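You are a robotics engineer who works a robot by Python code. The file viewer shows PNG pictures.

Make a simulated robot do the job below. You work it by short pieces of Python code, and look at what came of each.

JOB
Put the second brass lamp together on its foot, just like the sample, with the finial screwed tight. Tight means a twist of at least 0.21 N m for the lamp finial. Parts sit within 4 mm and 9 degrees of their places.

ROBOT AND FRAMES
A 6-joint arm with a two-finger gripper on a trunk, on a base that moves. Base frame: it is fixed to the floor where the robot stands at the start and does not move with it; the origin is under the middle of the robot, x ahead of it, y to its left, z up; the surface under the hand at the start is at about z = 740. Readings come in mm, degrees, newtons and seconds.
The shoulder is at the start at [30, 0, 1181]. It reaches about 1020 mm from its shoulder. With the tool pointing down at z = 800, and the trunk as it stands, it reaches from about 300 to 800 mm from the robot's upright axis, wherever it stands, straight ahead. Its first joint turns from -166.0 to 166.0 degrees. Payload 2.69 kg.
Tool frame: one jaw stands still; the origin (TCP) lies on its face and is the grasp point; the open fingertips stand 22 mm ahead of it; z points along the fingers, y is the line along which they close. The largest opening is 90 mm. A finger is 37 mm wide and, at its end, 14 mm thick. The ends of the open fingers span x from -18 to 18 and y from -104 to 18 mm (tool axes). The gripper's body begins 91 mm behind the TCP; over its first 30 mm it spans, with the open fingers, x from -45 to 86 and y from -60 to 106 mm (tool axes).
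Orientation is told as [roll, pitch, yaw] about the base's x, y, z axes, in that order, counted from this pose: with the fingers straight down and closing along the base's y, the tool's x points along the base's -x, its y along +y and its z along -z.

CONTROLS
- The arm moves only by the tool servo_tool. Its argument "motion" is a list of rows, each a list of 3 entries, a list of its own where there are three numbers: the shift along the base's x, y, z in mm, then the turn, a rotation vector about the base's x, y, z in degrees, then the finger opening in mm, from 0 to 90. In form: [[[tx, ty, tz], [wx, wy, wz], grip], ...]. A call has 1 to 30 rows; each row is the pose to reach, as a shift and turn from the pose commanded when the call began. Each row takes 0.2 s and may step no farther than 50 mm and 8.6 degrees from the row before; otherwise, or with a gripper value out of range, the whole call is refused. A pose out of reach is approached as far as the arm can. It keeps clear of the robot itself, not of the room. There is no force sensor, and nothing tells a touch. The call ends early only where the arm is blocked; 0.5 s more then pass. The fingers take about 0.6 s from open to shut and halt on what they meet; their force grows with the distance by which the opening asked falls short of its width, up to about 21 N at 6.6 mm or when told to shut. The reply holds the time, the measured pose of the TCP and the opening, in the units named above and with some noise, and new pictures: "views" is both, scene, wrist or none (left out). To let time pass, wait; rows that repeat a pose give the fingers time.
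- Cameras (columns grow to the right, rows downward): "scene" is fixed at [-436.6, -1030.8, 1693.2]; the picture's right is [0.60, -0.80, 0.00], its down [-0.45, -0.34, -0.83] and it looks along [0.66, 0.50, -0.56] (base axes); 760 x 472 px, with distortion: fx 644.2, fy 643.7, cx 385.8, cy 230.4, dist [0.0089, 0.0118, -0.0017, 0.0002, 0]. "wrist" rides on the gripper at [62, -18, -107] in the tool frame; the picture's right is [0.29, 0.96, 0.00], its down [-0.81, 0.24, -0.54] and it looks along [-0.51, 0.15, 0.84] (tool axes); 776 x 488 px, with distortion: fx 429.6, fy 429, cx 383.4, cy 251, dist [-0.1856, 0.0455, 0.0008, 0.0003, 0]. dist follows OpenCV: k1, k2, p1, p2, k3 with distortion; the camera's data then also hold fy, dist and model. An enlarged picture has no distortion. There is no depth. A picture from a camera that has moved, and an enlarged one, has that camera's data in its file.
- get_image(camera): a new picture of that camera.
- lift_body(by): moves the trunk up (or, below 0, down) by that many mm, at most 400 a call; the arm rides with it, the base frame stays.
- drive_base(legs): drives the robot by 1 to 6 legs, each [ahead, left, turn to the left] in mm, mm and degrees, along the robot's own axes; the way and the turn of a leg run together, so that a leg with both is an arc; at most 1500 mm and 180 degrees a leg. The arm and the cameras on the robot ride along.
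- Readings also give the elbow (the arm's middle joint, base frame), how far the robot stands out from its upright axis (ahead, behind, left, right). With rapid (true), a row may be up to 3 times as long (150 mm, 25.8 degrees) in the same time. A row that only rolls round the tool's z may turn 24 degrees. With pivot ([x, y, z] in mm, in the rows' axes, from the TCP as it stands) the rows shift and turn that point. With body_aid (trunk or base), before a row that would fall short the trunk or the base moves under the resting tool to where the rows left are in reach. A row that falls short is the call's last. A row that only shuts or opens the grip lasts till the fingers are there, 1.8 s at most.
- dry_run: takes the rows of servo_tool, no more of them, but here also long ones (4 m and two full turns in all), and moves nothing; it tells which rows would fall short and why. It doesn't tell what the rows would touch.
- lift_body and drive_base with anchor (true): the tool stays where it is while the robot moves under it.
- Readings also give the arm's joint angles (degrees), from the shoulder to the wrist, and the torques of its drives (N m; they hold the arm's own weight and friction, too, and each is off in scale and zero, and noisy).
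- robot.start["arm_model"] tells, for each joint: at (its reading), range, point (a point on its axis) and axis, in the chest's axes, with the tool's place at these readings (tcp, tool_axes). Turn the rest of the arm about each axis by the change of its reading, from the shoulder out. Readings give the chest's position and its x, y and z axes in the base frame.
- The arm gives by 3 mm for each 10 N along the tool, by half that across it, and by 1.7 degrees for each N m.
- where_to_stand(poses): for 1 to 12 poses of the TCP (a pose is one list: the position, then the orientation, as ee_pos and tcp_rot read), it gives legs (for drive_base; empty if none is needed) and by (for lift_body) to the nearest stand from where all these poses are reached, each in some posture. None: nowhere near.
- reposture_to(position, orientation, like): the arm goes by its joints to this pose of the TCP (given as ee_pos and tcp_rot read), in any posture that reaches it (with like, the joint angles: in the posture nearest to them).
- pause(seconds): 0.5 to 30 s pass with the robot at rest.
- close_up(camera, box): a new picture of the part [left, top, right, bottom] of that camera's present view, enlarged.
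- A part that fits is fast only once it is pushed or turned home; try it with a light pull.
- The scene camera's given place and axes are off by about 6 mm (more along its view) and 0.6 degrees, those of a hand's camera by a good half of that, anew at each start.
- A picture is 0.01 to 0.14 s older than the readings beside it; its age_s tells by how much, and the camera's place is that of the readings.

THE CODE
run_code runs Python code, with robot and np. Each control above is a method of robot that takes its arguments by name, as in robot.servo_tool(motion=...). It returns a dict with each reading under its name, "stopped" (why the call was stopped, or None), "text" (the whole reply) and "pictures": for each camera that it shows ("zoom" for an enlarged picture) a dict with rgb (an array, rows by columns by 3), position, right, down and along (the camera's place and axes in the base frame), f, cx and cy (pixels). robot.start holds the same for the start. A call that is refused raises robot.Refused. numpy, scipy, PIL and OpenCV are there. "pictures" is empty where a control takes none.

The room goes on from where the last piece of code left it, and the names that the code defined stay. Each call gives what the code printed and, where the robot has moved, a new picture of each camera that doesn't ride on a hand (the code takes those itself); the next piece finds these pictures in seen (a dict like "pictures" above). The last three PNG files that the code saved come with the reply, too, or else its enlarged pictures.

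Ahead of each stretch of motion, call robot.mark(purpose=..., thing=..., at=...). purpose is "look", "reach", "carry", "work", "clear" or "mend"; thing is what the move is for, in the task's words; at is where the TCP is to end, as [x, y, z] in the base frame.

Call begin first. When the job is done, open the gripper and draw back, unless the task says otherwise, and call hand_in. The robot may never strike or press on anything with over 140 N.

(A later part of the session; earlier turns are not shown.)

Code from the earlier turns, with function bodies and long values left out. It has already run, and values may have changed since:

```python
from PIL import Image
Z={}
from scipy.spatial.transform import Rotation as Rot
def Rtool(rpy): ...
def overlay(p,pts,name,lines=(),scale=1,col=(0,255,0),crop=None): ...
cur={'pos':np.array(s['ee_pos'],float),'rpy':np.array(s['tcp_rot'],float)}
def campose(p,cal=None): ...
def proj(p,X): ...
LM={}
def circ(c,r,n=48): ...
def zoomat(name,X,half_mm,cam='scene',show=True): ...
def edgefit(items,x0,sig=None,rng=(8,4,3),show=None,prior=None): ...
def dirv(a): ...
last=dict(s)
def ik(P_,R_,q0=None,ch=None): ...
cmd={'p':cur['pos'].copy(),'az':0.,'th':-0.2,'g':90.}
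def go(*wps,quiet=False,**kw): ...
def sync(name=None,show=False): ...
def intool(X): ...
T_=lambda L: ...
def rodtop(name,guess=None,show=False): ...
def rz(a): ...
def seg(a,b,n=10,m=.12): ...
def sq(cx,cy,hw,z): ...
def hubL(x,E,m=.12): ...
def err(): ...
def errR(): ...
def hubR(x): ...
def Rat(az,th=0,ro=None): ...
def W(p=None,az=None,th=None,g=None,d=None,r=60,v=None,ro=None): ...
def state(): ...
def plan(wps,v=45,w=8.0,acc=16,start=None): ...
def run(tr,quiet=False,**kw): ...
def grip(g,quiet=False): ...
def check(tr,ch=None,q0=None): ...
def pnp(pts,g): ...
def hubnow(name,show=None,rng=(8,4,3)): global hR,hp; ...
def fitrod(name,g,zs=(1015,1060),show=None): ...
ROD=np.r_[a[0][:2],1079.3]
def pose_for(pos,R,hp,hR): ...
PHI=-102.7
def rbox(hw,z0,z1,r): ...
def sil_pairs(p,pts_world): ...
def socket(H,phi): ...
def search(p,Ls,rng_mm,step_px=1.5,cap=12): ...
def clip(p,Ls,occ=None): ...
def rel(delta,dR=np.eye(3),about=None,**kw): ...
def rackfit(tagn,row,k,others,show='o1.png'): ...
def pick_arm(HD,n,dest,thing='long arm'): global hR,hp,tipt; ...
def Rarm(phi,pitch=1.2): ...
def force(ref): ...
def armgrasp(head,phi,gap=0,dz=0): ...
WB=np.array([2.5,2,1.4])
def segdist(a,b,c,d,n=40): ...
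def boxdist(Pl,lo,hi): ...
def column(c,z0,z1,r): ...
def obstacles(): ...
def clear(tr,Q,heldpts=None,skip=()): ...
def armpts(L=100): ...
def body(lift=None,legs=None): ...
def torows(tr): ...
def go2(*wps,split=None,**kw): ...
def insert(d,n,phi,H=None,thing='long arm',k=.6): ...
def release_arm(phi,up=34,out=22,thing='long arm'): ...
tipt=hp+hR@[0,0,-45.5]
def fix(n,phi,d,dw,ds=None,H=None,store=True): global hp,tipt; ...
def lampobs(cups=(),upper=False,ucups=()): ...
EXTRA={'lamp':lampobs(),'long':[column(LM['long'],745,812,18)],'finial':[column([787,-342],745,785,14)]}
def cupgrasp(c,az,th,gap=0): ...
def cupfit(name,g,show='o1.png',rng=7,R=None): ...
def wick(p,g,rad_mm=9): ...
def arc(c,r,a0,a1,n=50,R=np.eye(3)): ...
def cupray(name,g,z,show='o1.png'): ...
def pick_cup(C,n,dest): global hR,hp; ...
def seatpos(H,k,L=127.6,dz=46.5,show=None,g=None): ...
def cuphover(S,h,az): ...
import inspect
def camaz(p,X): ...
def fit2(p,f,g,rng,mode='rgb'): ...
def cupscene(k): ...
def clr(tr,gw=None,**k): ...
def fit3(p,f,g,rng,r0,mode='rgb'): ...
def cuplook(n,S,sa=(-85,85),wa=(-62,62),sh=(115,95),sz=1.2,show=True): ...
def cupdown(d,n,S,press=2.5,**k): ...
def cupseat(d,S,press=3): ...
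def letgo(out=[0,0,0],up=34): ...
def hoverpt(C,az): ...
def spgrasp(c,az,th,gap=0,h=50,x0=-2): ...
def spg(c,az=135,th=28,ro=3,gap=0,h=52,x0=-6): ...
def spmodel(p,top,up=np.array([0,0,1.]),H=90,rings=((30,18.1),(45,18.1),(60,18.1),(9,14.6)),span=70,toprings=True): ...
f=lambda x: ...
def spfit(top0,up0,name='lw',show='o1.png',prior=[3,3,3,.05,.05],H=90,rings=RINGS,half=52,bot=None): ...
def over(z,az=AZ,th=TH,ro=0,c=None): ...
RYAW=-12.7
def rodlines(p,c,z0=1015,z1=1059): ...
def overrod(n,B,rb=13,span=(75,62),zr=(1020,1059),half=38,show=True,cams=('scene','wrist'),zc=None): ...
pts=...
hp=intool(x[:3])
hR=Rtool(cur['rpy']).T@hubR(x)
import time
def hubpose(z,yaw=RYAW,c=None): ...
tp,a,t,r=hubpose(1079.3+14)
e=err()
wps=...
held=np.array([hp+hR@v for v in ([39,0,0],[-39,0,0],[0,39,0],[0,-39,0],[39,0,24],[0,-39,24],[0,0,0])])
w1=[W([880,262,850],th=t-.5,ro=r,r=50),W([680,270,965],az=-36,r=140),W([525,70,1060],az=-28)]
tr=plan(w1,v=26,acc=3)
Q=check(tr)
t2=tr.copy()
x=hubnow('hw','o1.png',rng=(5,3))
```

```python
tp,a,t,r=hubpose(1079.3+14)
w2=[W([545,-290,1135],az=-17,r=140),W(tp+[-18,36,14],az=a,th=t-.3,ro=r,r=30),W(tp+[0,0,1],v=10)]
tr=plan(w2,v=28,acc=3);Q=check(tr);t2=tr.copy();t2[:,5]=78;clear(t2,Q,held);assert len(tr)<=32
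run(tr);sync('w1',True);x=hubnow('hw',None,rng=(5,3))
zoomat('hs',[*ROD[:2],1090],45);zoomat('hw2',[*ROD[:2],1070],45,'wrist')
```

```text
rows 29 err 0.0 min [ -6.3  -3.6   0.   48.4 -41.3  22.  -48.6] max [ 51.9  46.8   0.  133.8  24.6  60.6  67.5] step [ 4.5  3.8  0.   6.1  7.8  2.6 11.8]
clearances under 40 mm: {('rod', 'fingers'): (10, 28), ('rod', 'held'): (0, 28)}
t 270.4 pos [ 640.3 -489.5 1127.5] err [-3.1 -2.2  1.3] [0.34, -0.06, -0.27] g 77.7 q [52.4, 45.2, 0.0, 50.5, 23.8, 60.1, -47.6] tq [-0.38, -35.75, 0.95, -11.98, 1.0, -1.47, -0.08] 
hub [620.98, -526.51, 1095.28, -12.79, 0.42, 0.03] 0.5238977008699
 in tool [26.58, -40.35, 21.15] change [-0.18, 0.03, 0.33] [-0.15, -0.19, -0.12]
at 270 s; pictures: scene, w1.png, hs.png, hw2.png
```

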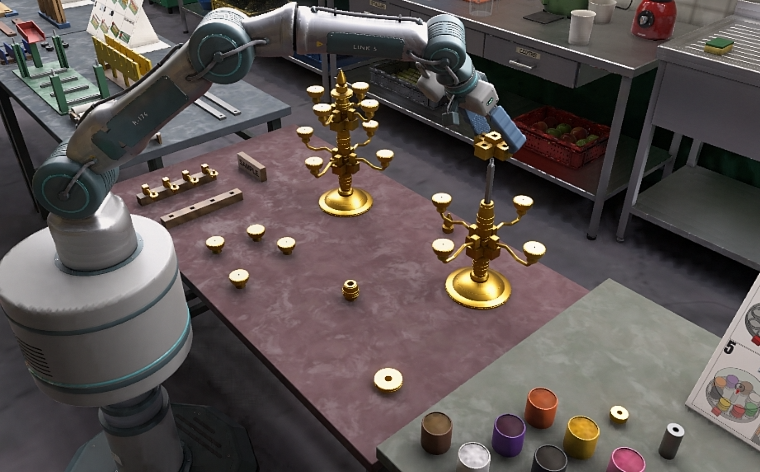

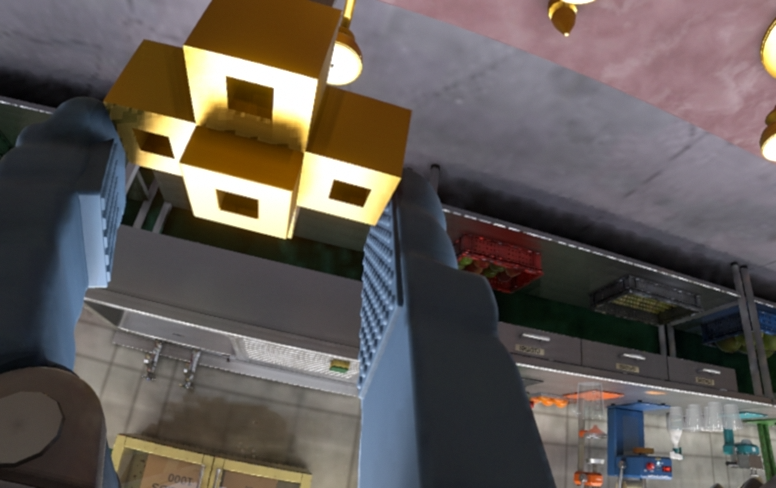

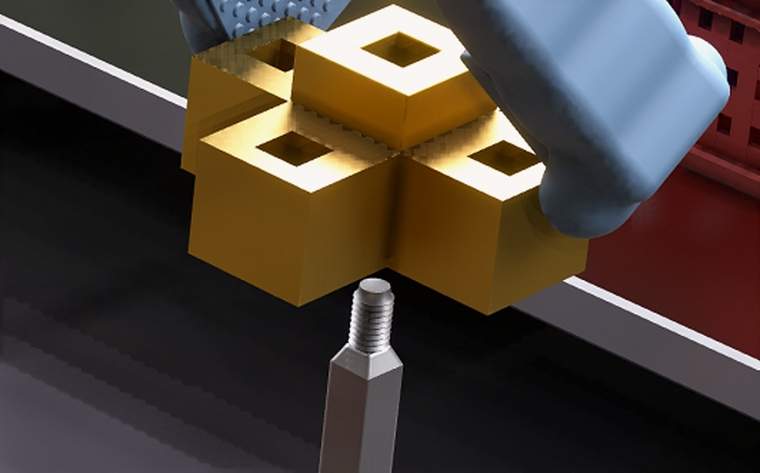

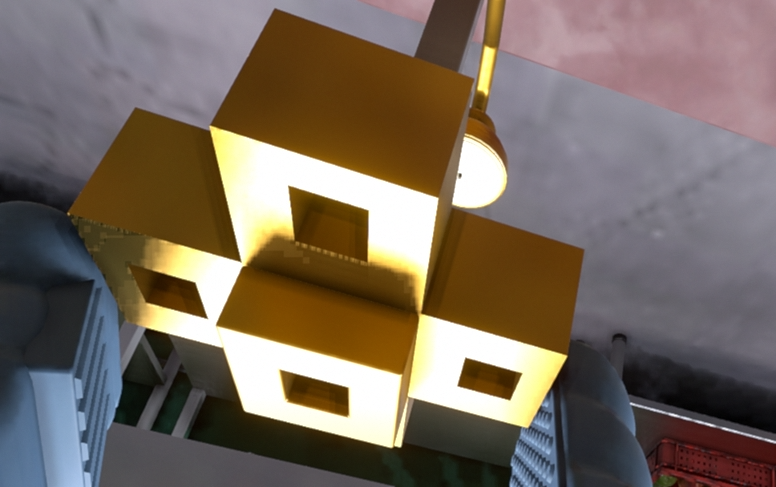

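```python
def huboff(n,xw,zr=(985,1030),sz=1.3):
    R_=np.r_[ROD[:2],1079.3];ims=[]
    p=zoomat('s'+n,xw[:3]+[0,0,10],42,show=False);o,_=campose(p);v=(xw[:3]-o)/np.linalg.norm(xw[:3]-o);u1=np.cross(v,[0,0,1.]);u1/=np.linalg.norm(u1);u2=np.cross(v,u1)
    Ev=[([-39,-13.75,0],[-39,13.75,0]),([-39,13.75,0],[-39,13.75,24]),([-39,-13.75,24],[-39,13.75,24]),([-39,-13.75,24],[-22,-13.75,24]),([-39,-13.75,0],[-16,-13.75,0]),([-13.75,-39,0],[-13.75,-16,0]),([-13.75,-39,0],[8,-39,0]),([-13.75,-39,24],[-13.75,-22,24]),([-13.75,39,0],[-13.75,39,24]),([-13.75,-13.75,36],[-13.75,13.75,36]),([-13.75,-13.75,36],[3,-13.75,36])]
    for c,hw,z in (((-27.7,0),5.27,24),((0,0),5.65,36)):
        q=np.array(sq(*c,hw,z));Ev+=[(q[i],q[i+1]) for i in range(4)]
    F=lambda y:hubL(np.r_[xw[:3]+y[0]*u1+y[1]*u2,xw[3:]+y[2:5]],[(np.array(a,float),np.array(b,float)) for a,b in Ev])
    e,sc=search(p,F(np.zeros(5)),6);y,r=edgefit([(p,F,'rgb')],[e@u1,e@u2,0,0,0],rng=(5,3,2),prior=[5,5,1,.5,.5]);hs=xw[:3]+y[0]*u1+y[1]*u2
    overlay(p,[],'_t.jpg',F(y));ims.append(Image.open('_t.jpg').copy());print('scene hub',hs,'turn',xw[3:]+y[2:5],round(r,2),'lateral',round((hs-R_)@u1,2))
    q=zoomat('w'+n,np.r_[ROD[:2],zr[1]+25],45,'wrist',show=False);u=dirv(camaz(q,R_)+90);f=lambda x:clip(q,rodlines(q,R_+x[0]*u,*zr))
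    e,sc=search(q,f([0]),6);Lc=[L-(e@u)*u for L in f([e@u])];f2=lambda x:[L+x[0]*u for L in Lc];x,r1=edgefit([(q,f2,'rgb')],[e@u],rng=(5,3,2),prior=[5]);lw=(xw[:3]-R_)@u-x[0]
    overlay(q,[],'_t.jpg',f2(x));ims.append(Image.open('_t.jpg').copy());print('wrist rod lateral',round(x[0],2),round(r1,2),'offset',round(lw,2),'along',u)
    A=np.array([u1/.3,u2/.4,u/.5,[0,0,1/sz]]);b=np.array([(hs-R_)@u1/.3,(hs-R_)@u2/.4,lw/.5,(xw[2]-1-R_[2])/sz]);d=np.linalg.lstsq(A,b,rcond=None)[0];print('hub-rodtop',d,'robot says',xw[:3]-R_,'res',A@d-b)
    im=Image.new('RGB',(sum(i.width for i in ims),488));im.paste(ims[0],(0,0));im.paste(ims[1],(ims[0].width,0));im.save('o1.png');return d,xw[3:]+y[2:5]
d,ang=huboff('h1',x,zr=(1000,1030));fitrod('rf',np.array([*ROD[:2],0,RYAW]),zs=(1000,1050),show='o2.png')
```

```text
scene hub [ 620.6 -525.6 1095.4] turn [-12.9   0.5   0.2] 0.27 lateral -0.56
wrist rod lateral 2.88 0.03 offset 0.12 along [-0.4 -0.9  0. ]
hub-rodtop [-0.9  0.2 14.7] robot says [-3.1 -2.  16. ] res [-0.  -0.1  0.1 -0.2]
rod [624.2, -524.85, 7.69, -10.95] 0.23829337177447701
at 270 s; pictures: o1.png, o2.png
```

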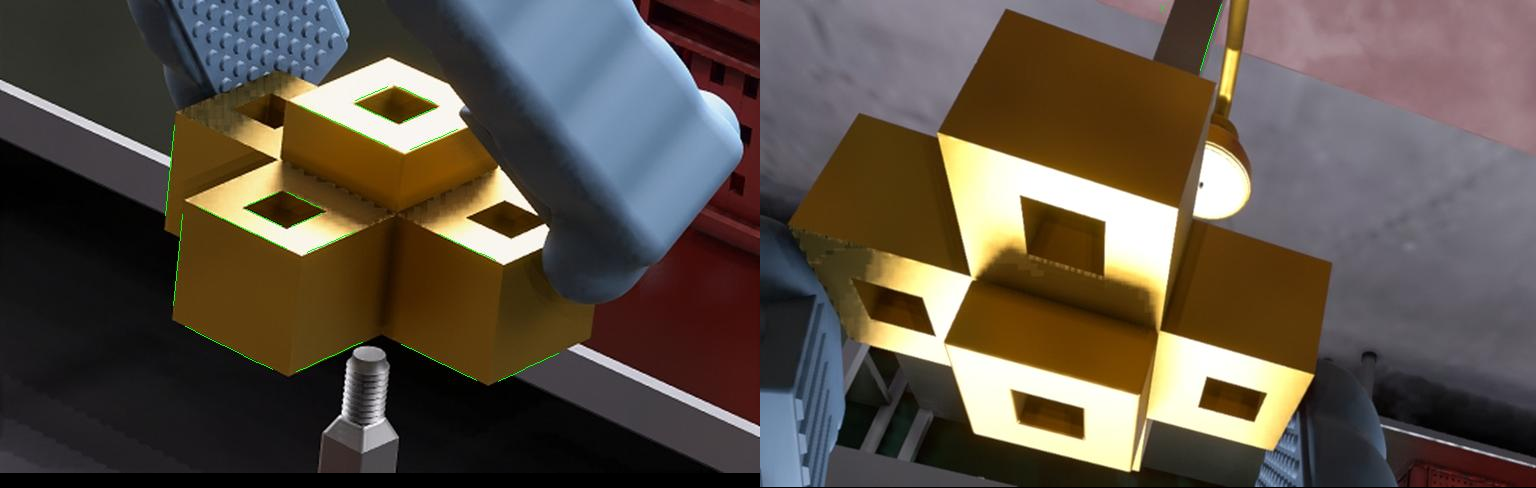

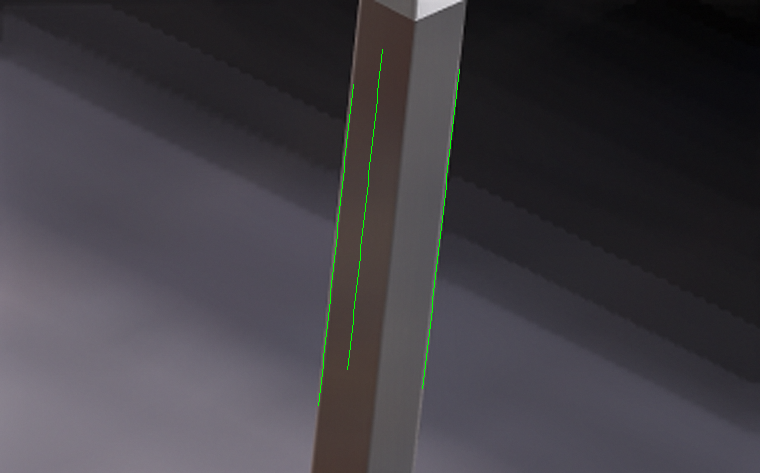

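```python
ref=np.array(last['joint torques'])
go(rel(np.array([.6,-.1,-8]),Rot.from_rotvec(np.radians([-.4,-.1,-.3])).as_matrix(),about=hp,r=3),W(d=[0,0,-15]),v=5);print(np.array(last['joint torques'])-ref,force(ref[1]));sync()
x=hubnow('hw',None,rng=(5,3));d,ang=huboff('h2b',x,zr=(982,1008));fitrod('rf',np.array([*ROD[:2],RYAW,10.]),zs=(990,1035),show='o2.png')
```

```text
t 271.8 pos [ 642.2 -489.9 1102.4] err [-2.  -2.6 -0.5] [0.4, 0.0, 0.02] g 77.7 q [52.2, 45.4, 0.0, 54.0, 24.5, 56.4, -49.3] tq [-0.54, -36.58, 1.06, -11.74, 0.94, -1.49, -0.05] 
[-0.2 -0.8  0.1  0.2 -0.1 -0.   0. ] -1.0520673471380169
hub [622.62, -527.02, 1070.46, -12.93, 0.09, 0.11] 0.5089149901877883
 in tool [26.72, -40.35, 20.98] change [0.14, -0.01, -0.17] [0.09, 0.11, 0.11]
scene hub [ 622.5 -525.8 1071.3] turn [-12.8   0.2   0.1] 0.26 lateral 0.51
wrist rod lateral 3.27 0.11 offset -0.44 along [-0.4 -0.9  0. ]
hub-rodtop [ 1.2 -0.  -9.6] robot says [-1.4 -2.5 -8.8] res [ 0.   0.1 -0.   0.1]
rod [624.19, -524.85, -14.46, 9.79] 0.25311066814707006
at 272 s; pictures: scene, o1.png, o2.png
```

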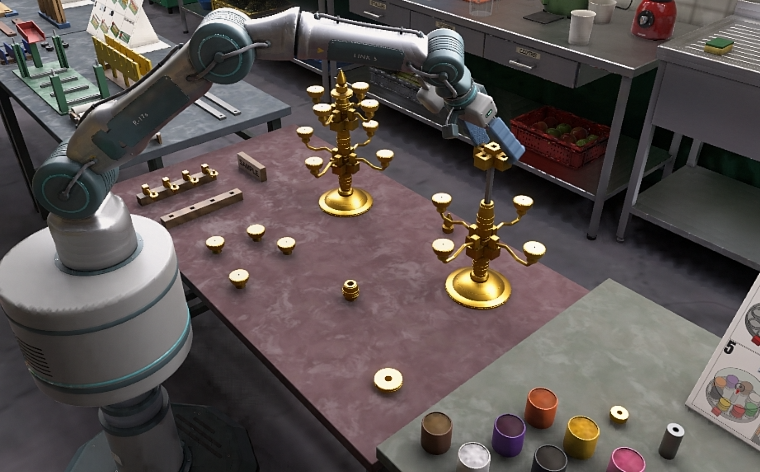

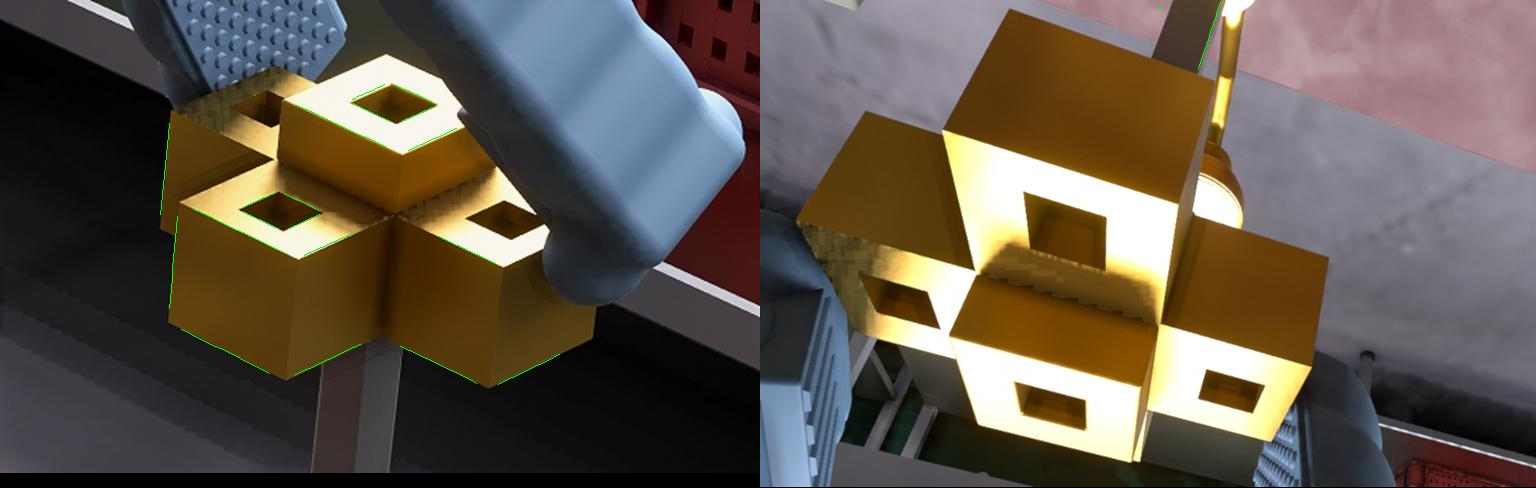

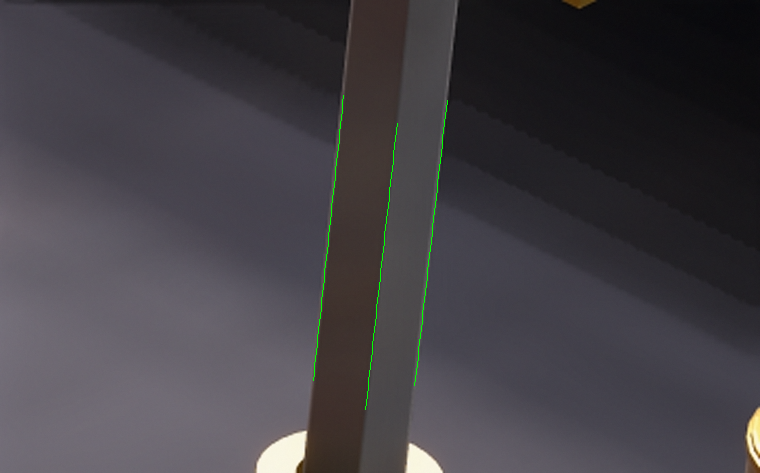

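```python
p=Z['rt'];R_=np.r_[ROD[:2],1061.5]
c=proj(p,R_)[0].astype(int);p2=dict(p);
def f(y): 
    cs=[np.r_[ROD[:2],y[2]]+y[0]*dirv(116)+y[3]/2*2**.5*dirv(y[1]+45+90*k) for k in (1,2,3)]
    return [seg(cs[0],cs[1],20,.15),seg(cs[1],cs[2],20,.15)]+[seg(q-[0,0,1],q-[0,0,12],20,0) for q in cs]
for y0 in (-11,-15):
    y,r=edgefit([(p,f,'rgb')],[0,y0,1061.8,10],rng=(7,4,2));print(np.round(y,2).tolist(),r)
overlay(p,[],'o1.png',f(y),scale=4,crop=(c[0]-95,c[1]-60,c[0]+95,c[1]+60))
overlay(p,[],'o2.png',[],scale=4,crop=(c[0]-95,c[1]-60,c[0]+95,c[1]+60))
```

```text
[-0.09, -14.13, 1062.33, 10.06] 0.24443655288181318
[-0.09, -14.12, 1062.33, 10.07] 0.24545101586294243
at 272 s; pictures: o1.png, o2.png
```

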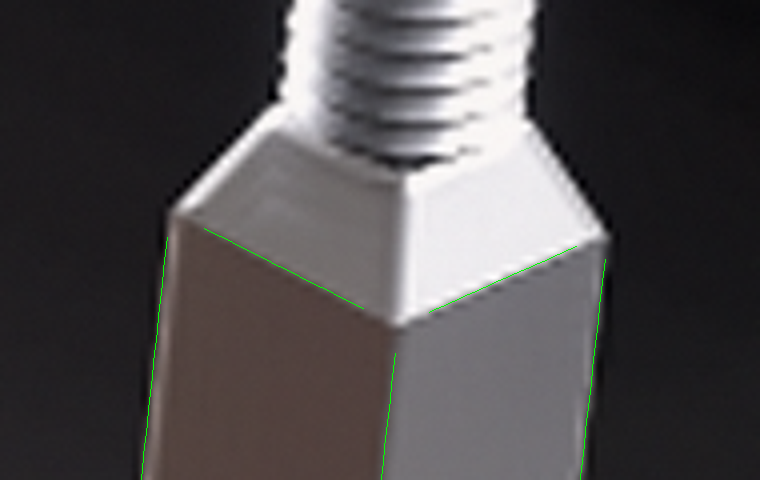

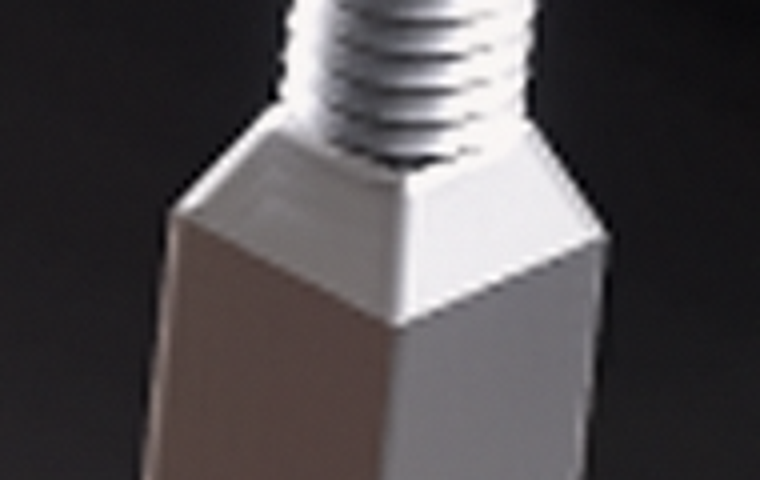

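```python
RYAW=-14.1
go(rel(np.array([-.9,-.1,-3]),rz(-1.2),about=hp,r=2),W(d=[0,0,-27]),v=5);print(np.array(last['joint torques'])-ref,force(ref[1]));sync()
x=hubnow('hw','o1.png',rng=(5,3));zoomat('hs',[*ROD[:2],1055],45)
```

```text
t 273.6 pos [ 643.6 -488.1 1075.1] err [-0.4 -0.3  2.1] [0.11, -0.2, 0.33] g 77.7 q [52.1, 45.5, 0.0, 58.1, 25.4, 51.8, -50.4] tq [3.31, -35.25, 1.1, -10.11, -0.18, -1.07, 0.02] 
[ 3.7  0.5  0.2  1.9 -1.2  0.4  0.1] 0.6346860619832779
hub [623.75, -525.09, 1043.16, -13.75, -0.19, -0.13] 0.5040918954935731
 in tool [26.67, -40.34, 21.07] change [-0.05, 0.01, 0.1] [-0.05, -0.04, -0.04]
at 274 s; pictures: scene, o1.png, hs.png
```

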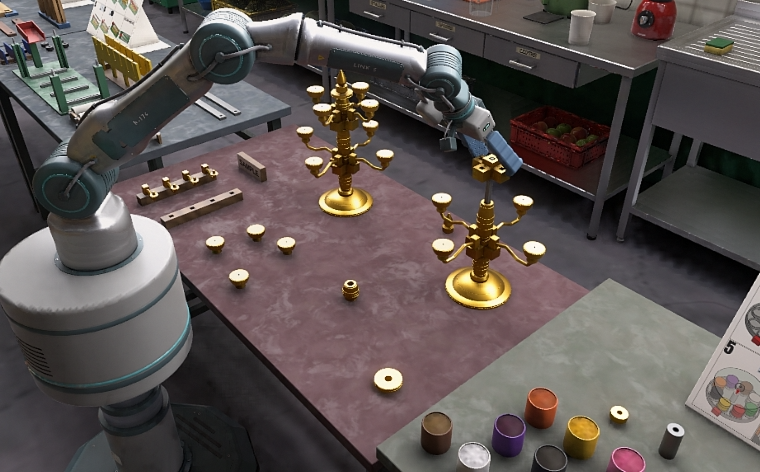

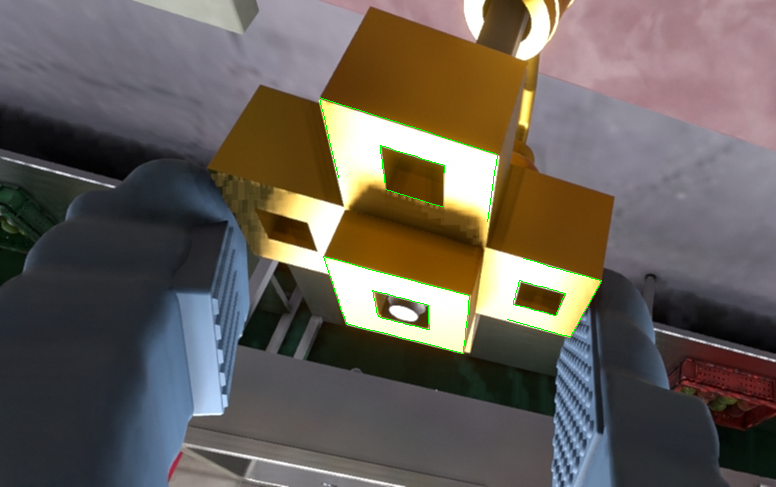

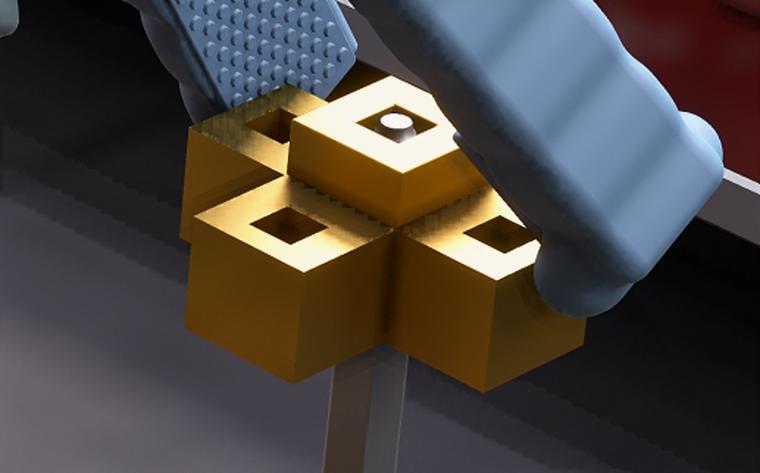

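```python
go(W(d=[1.0,1.1,-6],r=3),W(d=[0,0,-54]),v=9);print(np.array(last['joint torques'])-ref,force(ref[1]));sync()
x=hubnow('hw',None,rng=(5,3));zoomat('hs',[*ROD[:2],990],45);print(rodtop('rt')[0])
```

```text
t 275.4 pos [ 644.  -487.8 1014.7] err [-1.1 -1.2  1.7] [0.14, -0.05, 0.13] g 77.7 q [51.9, 47.7, 0.0, 63.5, 28.2, 45.0, -54.6] tq [0.83, -35.89, 0.84, -10.22, 0.56, -0.83, -0.04] 
[ 1.2 -0.1 -0.1  1.8 -0.4  0.6  0. ] -0.177731586638961
hub [623.58, -524.68, 982.87, -14.08, -0.07, 0.16] 0.49936167766727346
 in tool [26.86, -40.34, 20.85] change [0.19, -0.0, -0.23] [0.03, 0.16, 0.13]
(array([ 624.1, -524.6, 1079.3]), np.float64(2.9711739080371227), 0.14973104052921876)
at 275 s; pictures: scene, hs.png
```

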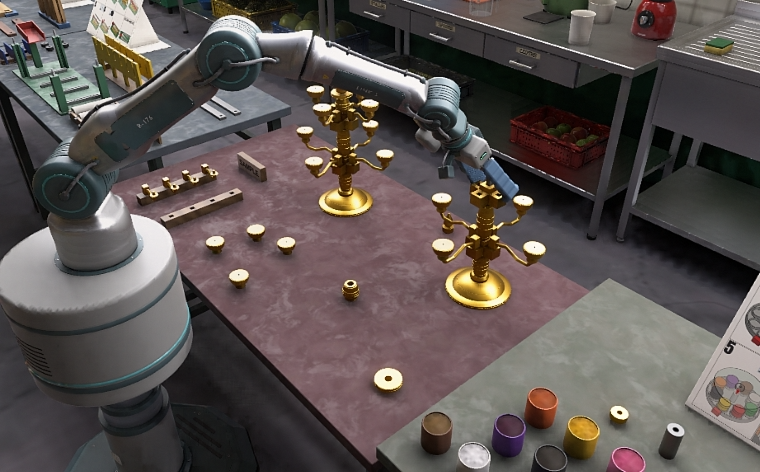

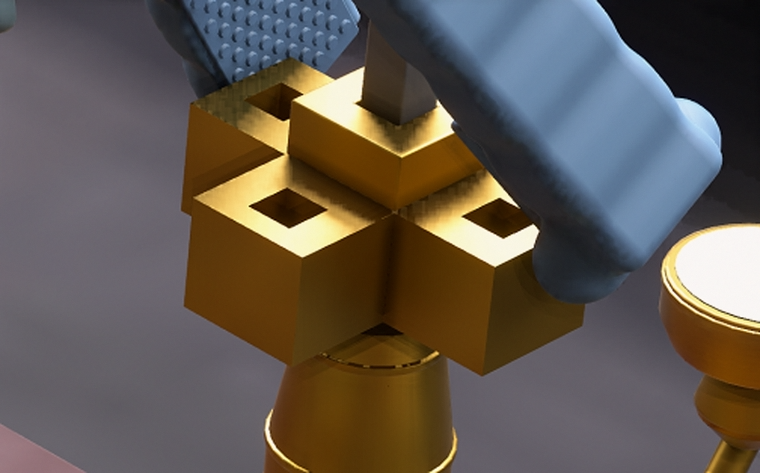

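```python
ref2=last['joint torques'][1]
go(W(d=[0,0,-10.5]),v=4);print(np.array(last['joint torques'])-ref,force(ref2));sync()
x=hubnow('hw',None,rng=(5,3));zoomat('hs',[*ROD[:2],985],45)
```

```text
t 276.2 pos [ 643.  -488.3 1006.4] err [-2.  -1.6  4. ] [-0.12, 0.03, 0.18] g 77.7 q [51.9, 48.2, 0.0, 63.8, 28.4, 44.2, -55.0] tq [-0.84, -30.51, 1.14, -8.49, 0.29, -0.58, 0.03] 
[-0.5  5.2  0.2  3.5 -0.7  0.9  0.1] 6.831288620560748
hub [622.6, -525.33, 974.85, -14.02, -0.37, 0.23] 0.5047095833811425
 in tool [26.84, -40.35, 20.85] change [-0.02, -0.01, 0.01] [0.02, -0.03, -0.02]
at 276 s; pictures: scene, hs.png
```

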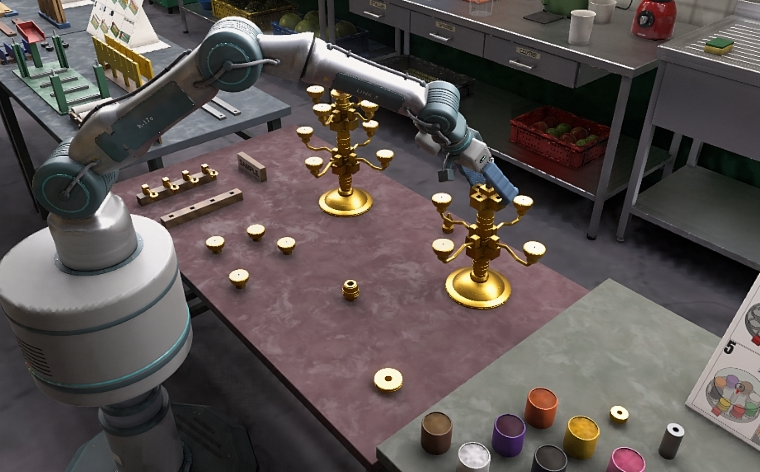

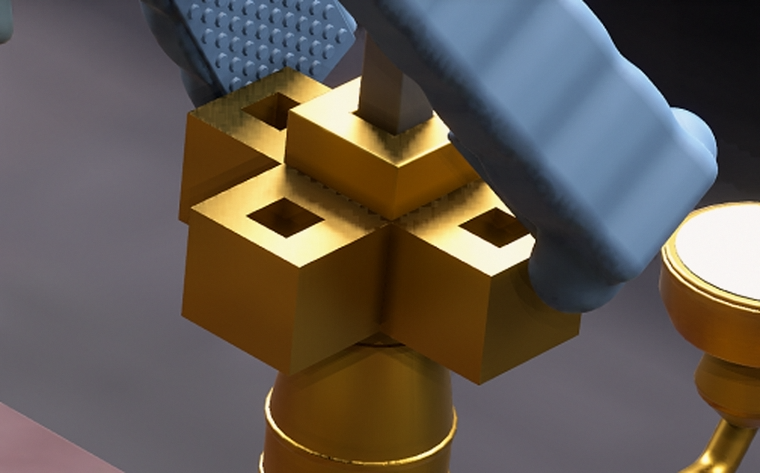

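```python
HUBU=np.array([623.8,-524.9,975.,-14.])
def chest(bx,by,hd=0,dz=0): return (np.array([bx,by,1181.+dz])+rz(hd)@[3.5,-2,0],rz(hd))
def sol(tp,az,th,ch):
    rad=np.degrees(np.arctan2(tp[1]-ch[0][1],tp[0]-ch[0][0]));hd=np.degrees(np.arctan2(ch[1][1,0],ch[1][0,0]));off=(az-rad+180)%360-180
    q,e=ik(np.array(tp),Rat(az,th,0),np.array([hd-rad,45,0,70,20*np.sin(np.radians(off)),50,-off]),ch);return q,e
print([LM['S%dh'%k] for k in (1,2,3,4)],PHI)
for th in (16,10):
  for bx,by,dz in ((0,-170,-40),(0,-170,30),(-10,-220,0),(50,-170,40),(70,-170,40),(70,-120,40)):
    ch=chest(bx,by,0,dz);out=[]
    for k in (1,4):
        q,e=sol(armgrasp(LM['S%dh'%k],PHI),77.3,th,ch);out.append('S%d q4 %d q6 %d q7 %d e%d'%(k,q[3],q[5],q[6],e))
    for nm,phi in (('far',-14),('left',76),('near',166),('right',-104)):
        q,e=sol(armgrasp(socket(HUBU,phi)+[0,0,25.6+40],phi),phi+180,th,ch);out.append('%s q4 %d q6 %d q7 %d e%d'%(nm,q[3],q[5],q[6],e))
    print(th,bx,by,dz,' | '.join(out))
```

```text
[array([411.2, 400. , 790.6]), array([469.6, 386.7, 790.6]), array([528.3, 373.9, 790.7]), array([586.6, 360.8, 790.7])] -102.7
16 0 -170 -40 S1 q4 85 q6 20 q7 -38 e0 | S4 q4 60 q6 36 q7 -47 e0 | far q4 11 q6 107 q7 163 e14 | left q4 67 q6 66 q7 88 e0 | near q4 89 q6 42 q7 -23 e0 | right q4 52 q6 81 q7 -117 e0
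16 0 -170 30 S1 q4 81 q6 16 q7 -43 e0 | S4 q4 54 q6 34 q7 -49 e0 | far q4 11 q6 103 q7 164 e7 | left q4 70 q6 59 q7 91 e0 | near q4 92 q6 34 q7 -25 e0 | right q4 57 q6 73 q7 -119 e0
16 -10 -220 0 S1 q4 70 q6 24 q7 -32 e0 | S4 q4 38 q6 45 q7 -41 e0 | far q4 11 q6 107 q7 167 e0 | left q4 71 q6 62 q7 94 e0 | near q4 95 q6 35 q7 -18 e0 | right q4 63 q6 72 q7 -116 e0
16 50 -170 40 S1 q4 86 q6 11 q7 -44 e0 | S4 q4 66 q6 26 q7 -50 e0 | far q4 44 q6 87 q7 163 e0 | left q4 83 q6 51 q7 92 e0 | near q4 101 q6 29 q7 -30 e0 | right q4 70 q6 67 q7 -124 e0
16 70 -170 40 S1 q4 89 q6 -9 q7 135 e0 | S4 q4 70 q6 23 q7 -50 e0 | far q4 52 q6 83 q7 163 e0 | left q4 87 q6 49 q7 92 e0 | near q4 105 q6 28 q7 -33 e0 | right q4 74 q6 65 q7 -125 e0
16 70 -120 40 S1 q4 98 q6 -6 q7 98 e0 | S4 q4 79 q6 19 q7 -61 e0 | far q4 38 q6 90 q7 159 e0 | left q4 82 q6 51 q7 87 e0 | near q4 98 q6 31 q7 -37 e0 | right q4 64 q6 71 q7 -127 e0
10 0 -170 -40 S1 q4 80 q6 28 q7 -28 e0 | S4 q4 53 q6 45 q7 -40 e0 | far q4 14 q6 103 q7 163 e0 | left q4 65 q6 67 q7 83 e0 | near q4 84 q6 50 q7 -20 e0 | right q4 56 q6 77 q7 -115 e0
10 0 -170 30 S1 q4 75 q6 25 q7 -29 e0 | S4 q4 46 q6 43 q7 -40 e0 | far q4 31 q6 89 q7 164 e0 | left q4 69 q6 59 q7 85 e0 | near q4 87 q6 42 q7 -20 e0 | right q4 60 q6 69 q7 -116 e0
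10 -10 -220 0 S1 q4 64 q6 34 q7 -24 e0 | S4 q4 20 q6 59 q7 -35 e0 | far q4 38 q6 88 q7 168 e0 | left q4 70 q6 62 q7 89 e0 | near q4 89 q6 44 q7 -15 e0 | right q4 65 q6 68 q7 -113 e0
10 50 -170 40 S1 q4 81 q6 20 q7 -26 e0 | S4 q4 59 q6 34 q7 -39 e0 | far q4 54 q6 77 q7 163 e0 | left q4 82 q6 52 q7 85 e0 | near q4 97 q6 37 q7 -24 e0 | right q4 73 q6 63 q7 -120 e0
10 70 -170 40 S1 q4 84 q6 18 q7 -24 e0 | S4 q4 64 q6 31 q7 -39 e0 | far q4 61 q6 73 q7 162 e0 | left q4 86 q6 50 q7 85 e0 | near q4 100 q6 36 q7 -26 e0 | right q4 77 q6 61 q7 -121 e0
10 70 -120 40 S1 q4 93 q6 12 q7 -33 e0 | S4 q4 74 q6 26 q7 -45 e0 | far q4 50 q6 79 q7 159 e0 | left q4 80 q6 52 q7 80 e0 | near q4 93 q6 39 q7 -30 e0 | right q4 67 q6 66 q7 -123 e0
at 276 s; pictures: none, as the robot has not moved
```

```python
print(WB)
RTH=14.
EXTRA['hubU']=[column(ROD,980,1005,36)]
Ry=Rat(cmd['az'],cmd['th'])[:,1];zt=Rat(cmd['az'],cmd['th'])[:,2]
hv=armgrasp(LM['S4h'],PHI,3)+[0,0,50]+5*dirv(PHI)
ret=[W(d=3.5*Ry+[0,0,4],r=2,v=5),W(d=-50*zt,r=25,v=20),W([540,-380,1090],az=-4,th=24,g=60,r=80),W([500,-40,1020],az=32,th=14,ro=0,g=26,r=130),W(hv+[-20,-50,70],az=72,th=RTH,r=50),W(hv,az=PHI+180,v=20)]
st=state();st[5]=90;tr=plan(ret,v=44,start=st);Q=clr(tr);clear(tr[4:],Q[4:]);print(np.c_[tr[:,:6],Q[:,3:]].round())
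```

```text
[2.5 2.  1.4]
rows 27 err 0.0 min [-23.8   7.9   0.   64.4  18.6  26.  -76.3] max [ 52.6  47.9   0.  127.6  27.9  50.8 -54.2] step [5.8 5.3 0.  6.4 1.8 2.1 2.5]
clearances under 40 mm: {('rod', 'fingers'): (-6, 0), ('rod', 'body'): (20, 0), ('rod', 'box'): (32, 0), ('spacer', 'fingers'): (-15, 0), ('hubU', 'fingers'): (-36, 0)}
clearances under 40 mm: {('rod', 'fingers'): (23, 0), ('hubU', 'fingers'): (27, 0)}
[[ 645. -483. 1007.  -14.   33.   90.   64.   28.   44.  -54.]
 [ 637. -481. 1021.  -14.   33.   90.   66.   28.   44.  -54.]
 [ 625. -477. 1039.  -13.   33.   90.   68.   28.   45.  -55.]
 [ 604. -457. 1057.  -12.   31.   84.   72.   27.   47.  -56.]
 [ 577. -425. 1070.   -8.   28.   74.   78.   25.   49.  -58.]
 [ 555. -389. 1079.   -5.   25.   65.   84.   23.   51.  -60.]
 [ 540. -348. 1080.   -1.   23.   58.   91.   22.   51.  -62.]
 [ 531. -306. 1075.    4.   22.   53.   97.   22.   50.  -65.]
 [ 526. -263. 1066.    8.   21.   48.  103.   22.   49.  -67.]
 [ 521. -221. 1057.   13.   19.   44.  108.   21.   47.  -68.]
 [ 516. -178. 1048.   17.   18.   40.  112.   21.   46.  -69.]
 [ 512. -136. 1040.   22.   17.   36.  117.   20.   45.  -70.]
 [ 509.  -93. 1030.   26.   16.   32.  120.   19.   43.  -70.]
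 [ 508.  -51. 1019.   31.   15.   30.  123.   19.   41.  -69.]
 [ 509.   -9. 1008.   36.   15.   28.  126.   19.   39.  -69.]
 [ 512.   33.  996.   41.   14.   27.  127.   19.   37.  -68.]
 [ 517.   75.  983.   45.   14.   26.  128.   19.   35.  -68.]
 [ 524.  116.  970.   50.   14.   26.  127.   20.   33.  -69.]
 [ 530.  157.  957.   55.   14.   26.  126.   21.   32.  -69.]
 [ 536.  198.  943.   60.   14.   26.  124.   21.   31.  -69.]
 [ 542.  239.  930.   65.   14.   26.  122.   22.   30.  -70.]
 [ 549.  277.  916.   69.   14.   26.  119.   22.   30.  -71.]
 [ 555.  304.  898.   72.   14.   26.  116.   23.   29.  -72.]
 [ 560.  321.  881.   74.   14.   26.  114.   24.   28.  -73.]
 [ 565.  332.  865.   75.   14.   26.  113.   25.   27.  -75.]
 [ 569.  344.  849.   77.   14.   26.  111.   25.   26.  -76.]
 [ 572.  350.  840.   77.   14.   26.  110.   26.   26.  -76.]]
at 276 s; pictures: none, as the robot has not moved
```

```python
robot.mark(purpose='clear',thing='upper hub',at=[615,-475,1050])
grip(90,True)
ret[2]=W([540,-380,1090],az=-4,th=24,g=84,r=80);tr=plan(ret,v=44)
robot.mark(purpose='reach',thing='short arm',at=list(armgrasp(LM['S4h'],PHI)))
run(tr);sync('w1',True)
HD=rackfit('s4','S',4,(3,))
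zoomat('hs',[*ROD[:2],990],45)
```

```text
t 283.7 pos [568.1 348.5 842.4] err [-3.6 -1.3  1.9] [0.14, 0.32, -0.07] g 26.4 q [-23.2, 37.0, 0.0, 111.3, 27.2, 25.9, -78.0] tq [-0.18, -23.67, 0.97, -6.2, 0.07, -0.09, 0.05] 
head [588.96, 363.73, 793.08, -102.31] 0.67 tool [ -7.  -17.3  52.5]
at 284 s; pictures: scene, w1.png, o1.png, hs.png
```

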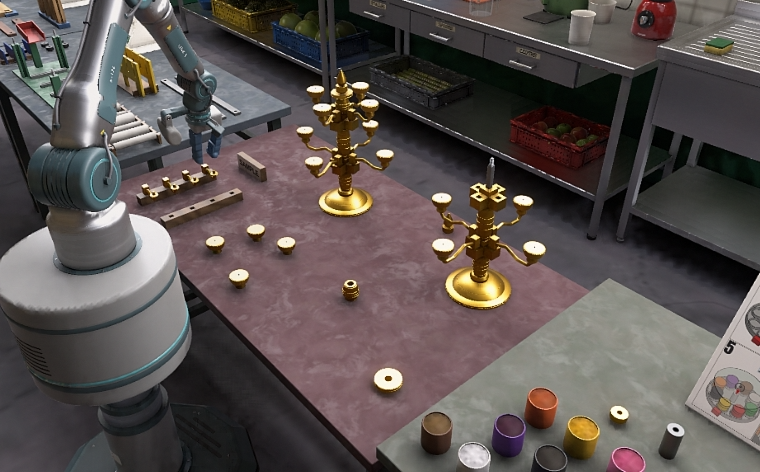

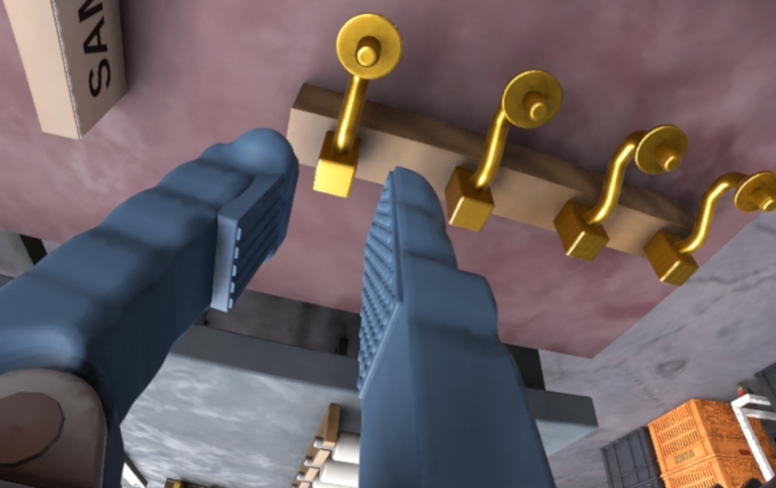

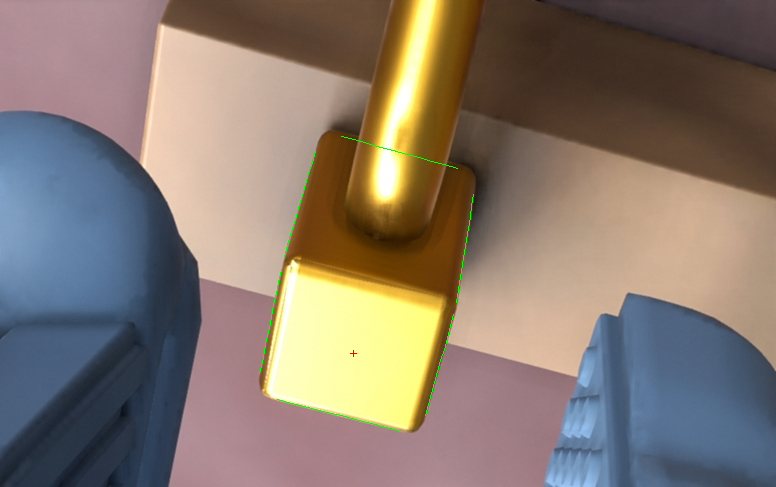

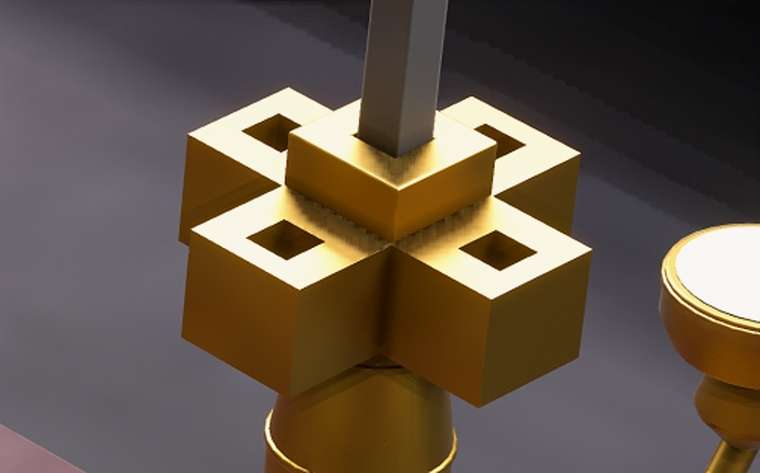

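```python
def hubscene(H,show=None,E=None):
    p=zoomat('hs',H[:3]+[0,0,15],42,show=False)
    Ev=E or [([-39,-13.75,0],[-39,13.75,0]),([-39,13.75,0],[-39,13.75,24]),([-39,-13.75,0],[-18,-13.75,0]),([-13.75,-39,0],[-13.75,-18,0]),([-13.75,-39,0],[13.75,-39,0]),([13.75,-39,0],[13.75,-39,24]),([-13.75,39,0],[-13.75,39,24]),([-39,-13.75,24],[-39,13.75,24]),([-13.75,-39,24],[13.75,-39,24]),([39,-13.75,24],[39,5,24]),([-13.75,39,24],[13.75,39,24])]
    Ev=[(np.array(a,float),np.array(b,float)) for a,b in Ev];F=lambda y:hubL(y,Ev)
    y,r=edgefit([(p,F,'rgb')],np.r_[H[:4],0,0],rng=(8,4,2),prior=[1,1,.3,2,.5,.5]);print('hub',np.round(y,2).tolist(),round(r,2))
    if show: overlay(p,[],show,F(y))
    return y
y=hubscene(HUBU,'o3.png');HUBU=y[:4].copy()
pick_arm(HD,'s4',socket(HUBU,-14)+[0,0,26],thing='short arm')
```

```text
hub [623.56, -524.65, 975.56, -14.01, -0.12, 0.03] 0.26
t 285.1 pos [577.6 357.4 792.6] err [-2.1 -1.3  0.8] [0.08, 0.45, -0.02] g 26.4 q [-23.7, 43.6, 0.0, 108.5, 31.2, 22.7, -82.3] tq [-0.34, -24.72, 0.54, -5.35, 0.25, -0.24, 0.08] 
head [589.76, 363.81, 791.57, -102.31] 0.63 tool [ -8.4 -10.5   3.1]
last shift [ 1.  -0.4 -1.2]
hp [-8.8 -9.4  1.9] tip [-0.6 -9.8 46.7]
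t 286.1 pos [578.4 358.  792.5] err [-2.3 -0.4  1.9] [0.01, 0.45, -0.05] g 15.1 q [-23.6, 43.9, 0.0, 108.1, 31.0, 22.9, -82.1] tq [0.73, -23.87, 1.34, -5.4, 0.09, -0.37, 0.01] 
t 287.6 pos [578.5 355.  834.7] err [-1.9 -1.9  2.2] [0.11, 0.43, -0.06] g 15.1 q [-23.5, 38.9, 0.0, 108.9, 26.5, 26.6, -77.3] tq [-0.09, -24.76, 1.21, -6.36, 0.39, -0.25, 0.02]
at 288 s; pictures: scene, o3.png, o1.png, o2.png
```

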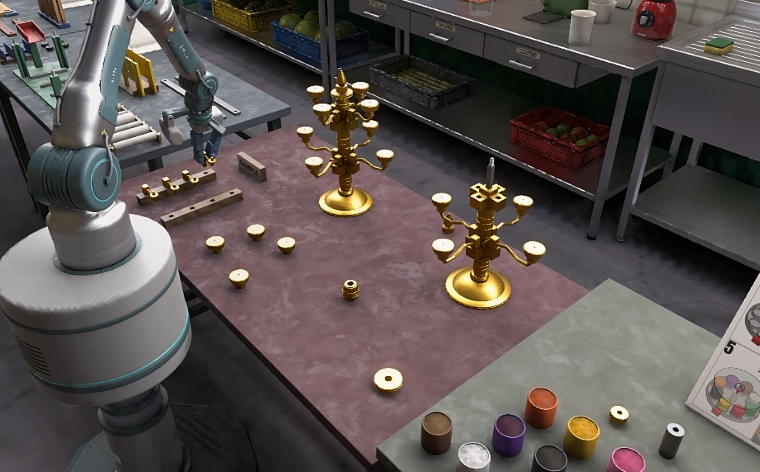

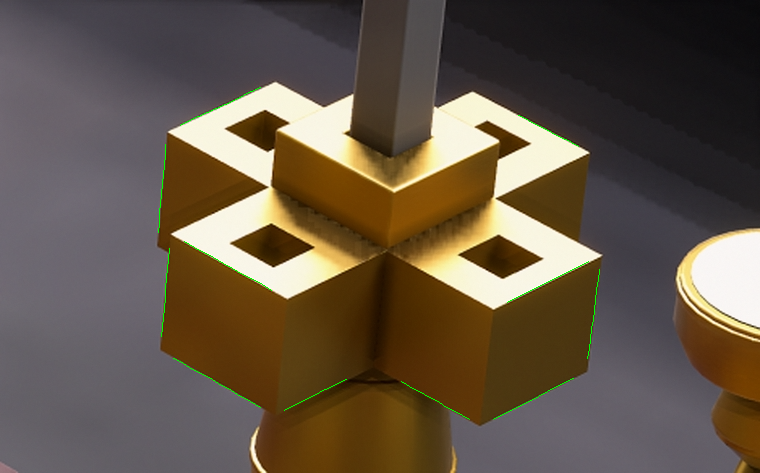

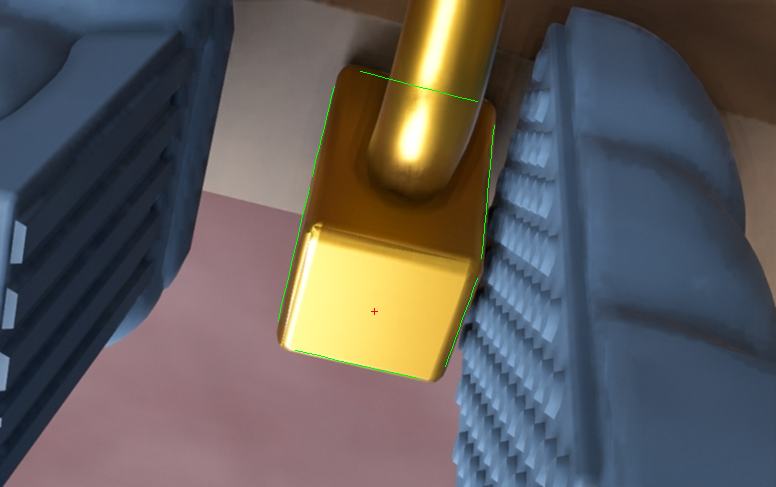

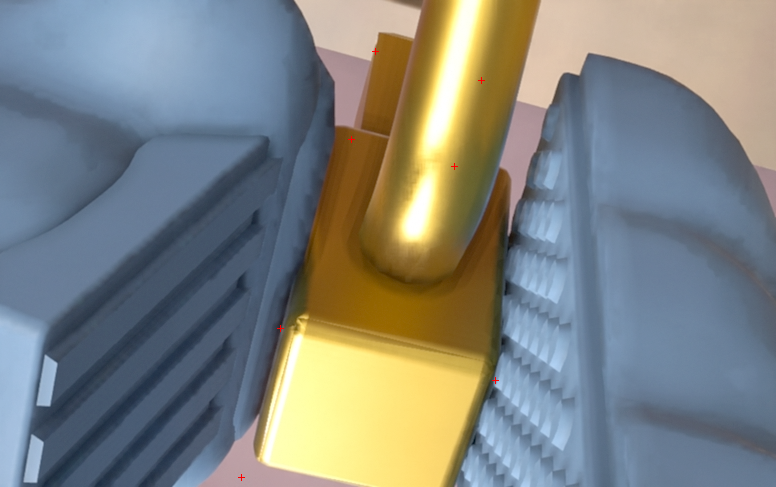

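```python
LS=55.3
def heldfit(n,show='o1.png',store=True):
    global hp,hR,tipt
    Rt=Rtool(cur['rpy']);P0=T_(hp);R0_=Rt@hR
    p=zoomat('w'+n+'h',P0+R0_@[0,0,-18],24,'wrist',show=False);q=zoomat('w'+n+'s',P0+R0_@[LS,0,3],16,'wrist',show=False)
    Bx=rbox(8,-25,0,1.5);RR=lambda x:Rot.from_rotvec(R0_@x[3:6],degrees=True).as_matrix()@R0_;PP=lambda x:P0+R0_@x[:3]
    pts=lambda x:Bx@RR(x).T+PP(x);z=np.zeros(7);pr=sil_pairs(p,pts(z))
    def f(x):
        P_=pts(x).reshape(-1,3);return [seg(P_[a],P_[b],10,.05) for a,b in pr]
    def fpeg(x):
        R=RR(x);o=PP(x);sd=np.sign((Rt.T@R[:,1])[1]*-1)
        return [seg(o+R@[5,5*sd,-33],o+R@[5,5*sd,-42],14,0),seg(o+R@[5,4.5*sd,-42.9],o+R@[5,2.5*sd,-42.9],8,0)]
    g=lambda x:[circ([LS+x[6],0,-.3],11.)@RR(x).T+PP(x)]
    e,sc=search(p,f(z),3);x0=z.copy();x0[:3]=R0_.T@e
    e2,sc2=search(q,g(x0),4);d2=R0_.T@e2;x0[5]=np.degrees(d2[1]/LS);x0[6]=d2[0]
    x,r=edgefit([(p,f,'gold'),(q,g,'gold')],x0,rng=(10,5,3),prior=[1,1,1,1,1,2,.7])
    print('held change',np.round(x,2).tolist(),round(r,2))
    if show:
        overlay(p,[],'_t.jpg',f(x)+fpeg(x));a=Image.open('_t.jpg').copy();overlay(q,[],'_t.jpg',g(x));b=Image.open('_t.jpg');im=Image.new('RGB',(1552,488));im.paste(a,(0,0));im.paste(b,(776,0));im.save(show)
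    if store: hp=intool(PP(x));hR=Rt.T@RR(x);tipt=hp+hR@[0,0,-45.5];print('hp',hp,'tip',tipt)
    return x
x=heldfit('s4',store=False)
```

```text
held change [-0.02, -0.16, -1.24, -1.93, -0.76, -0.26, 0.86] 0.59
at 288 s; pictures: o1.png
```

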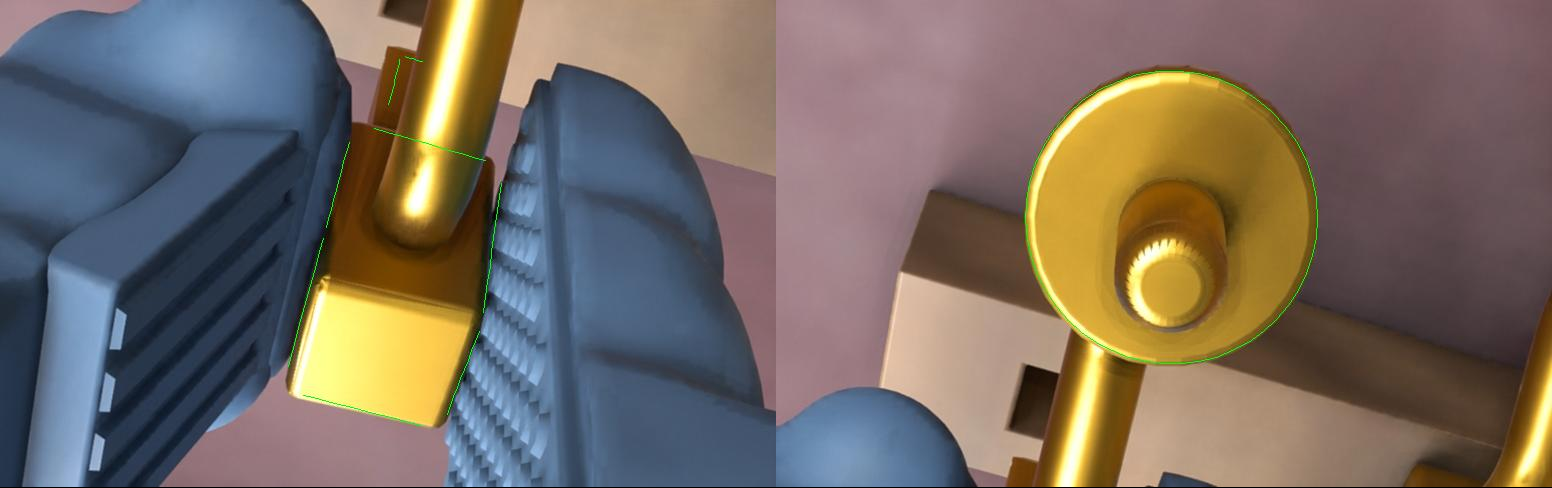

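```python
hsrc=inspect.getsource(heldfit).replace("[(p,f,'gold'),(q,g,'gold')],x0,rng=(10,5,3),prior=[1,1,1,1,1,2,.7])","[(p,f,'gold'),(p,fpeg,'gold'),(q,g,'gold')],x0,rng=(12,6,3),prior=[1,1,1,.12,.5,2,.5])").replace("o+R@[5,5*sd,-33],o+R@[5,5*sd,-42],14,0","o+R@[5,5*sd,-38],o+R@[5,5*sd,-42],24,0").replace("2.5*sd,-42.9],8,0","2.5*sd,-42.9],24,0")
exec(hsrc)
print(Rot.from_matrix(hR).as_matrix().round(3).tolist())
x=heldfit('s4',store=True)
```

```text
[[0.984, -0.002, -0.18], [-0.001, -1.0, 0.008], [-0.18, -0.008, -0.984]]
held change [-0.44, -0.29, -1.46, 0.57, -2.62, 0.07, 1.87] 0.7
hp [-9.  -9.1  3.4] tip [ 1.3 -9.9 47.8]
at 288 s; pictures: o1.png
```

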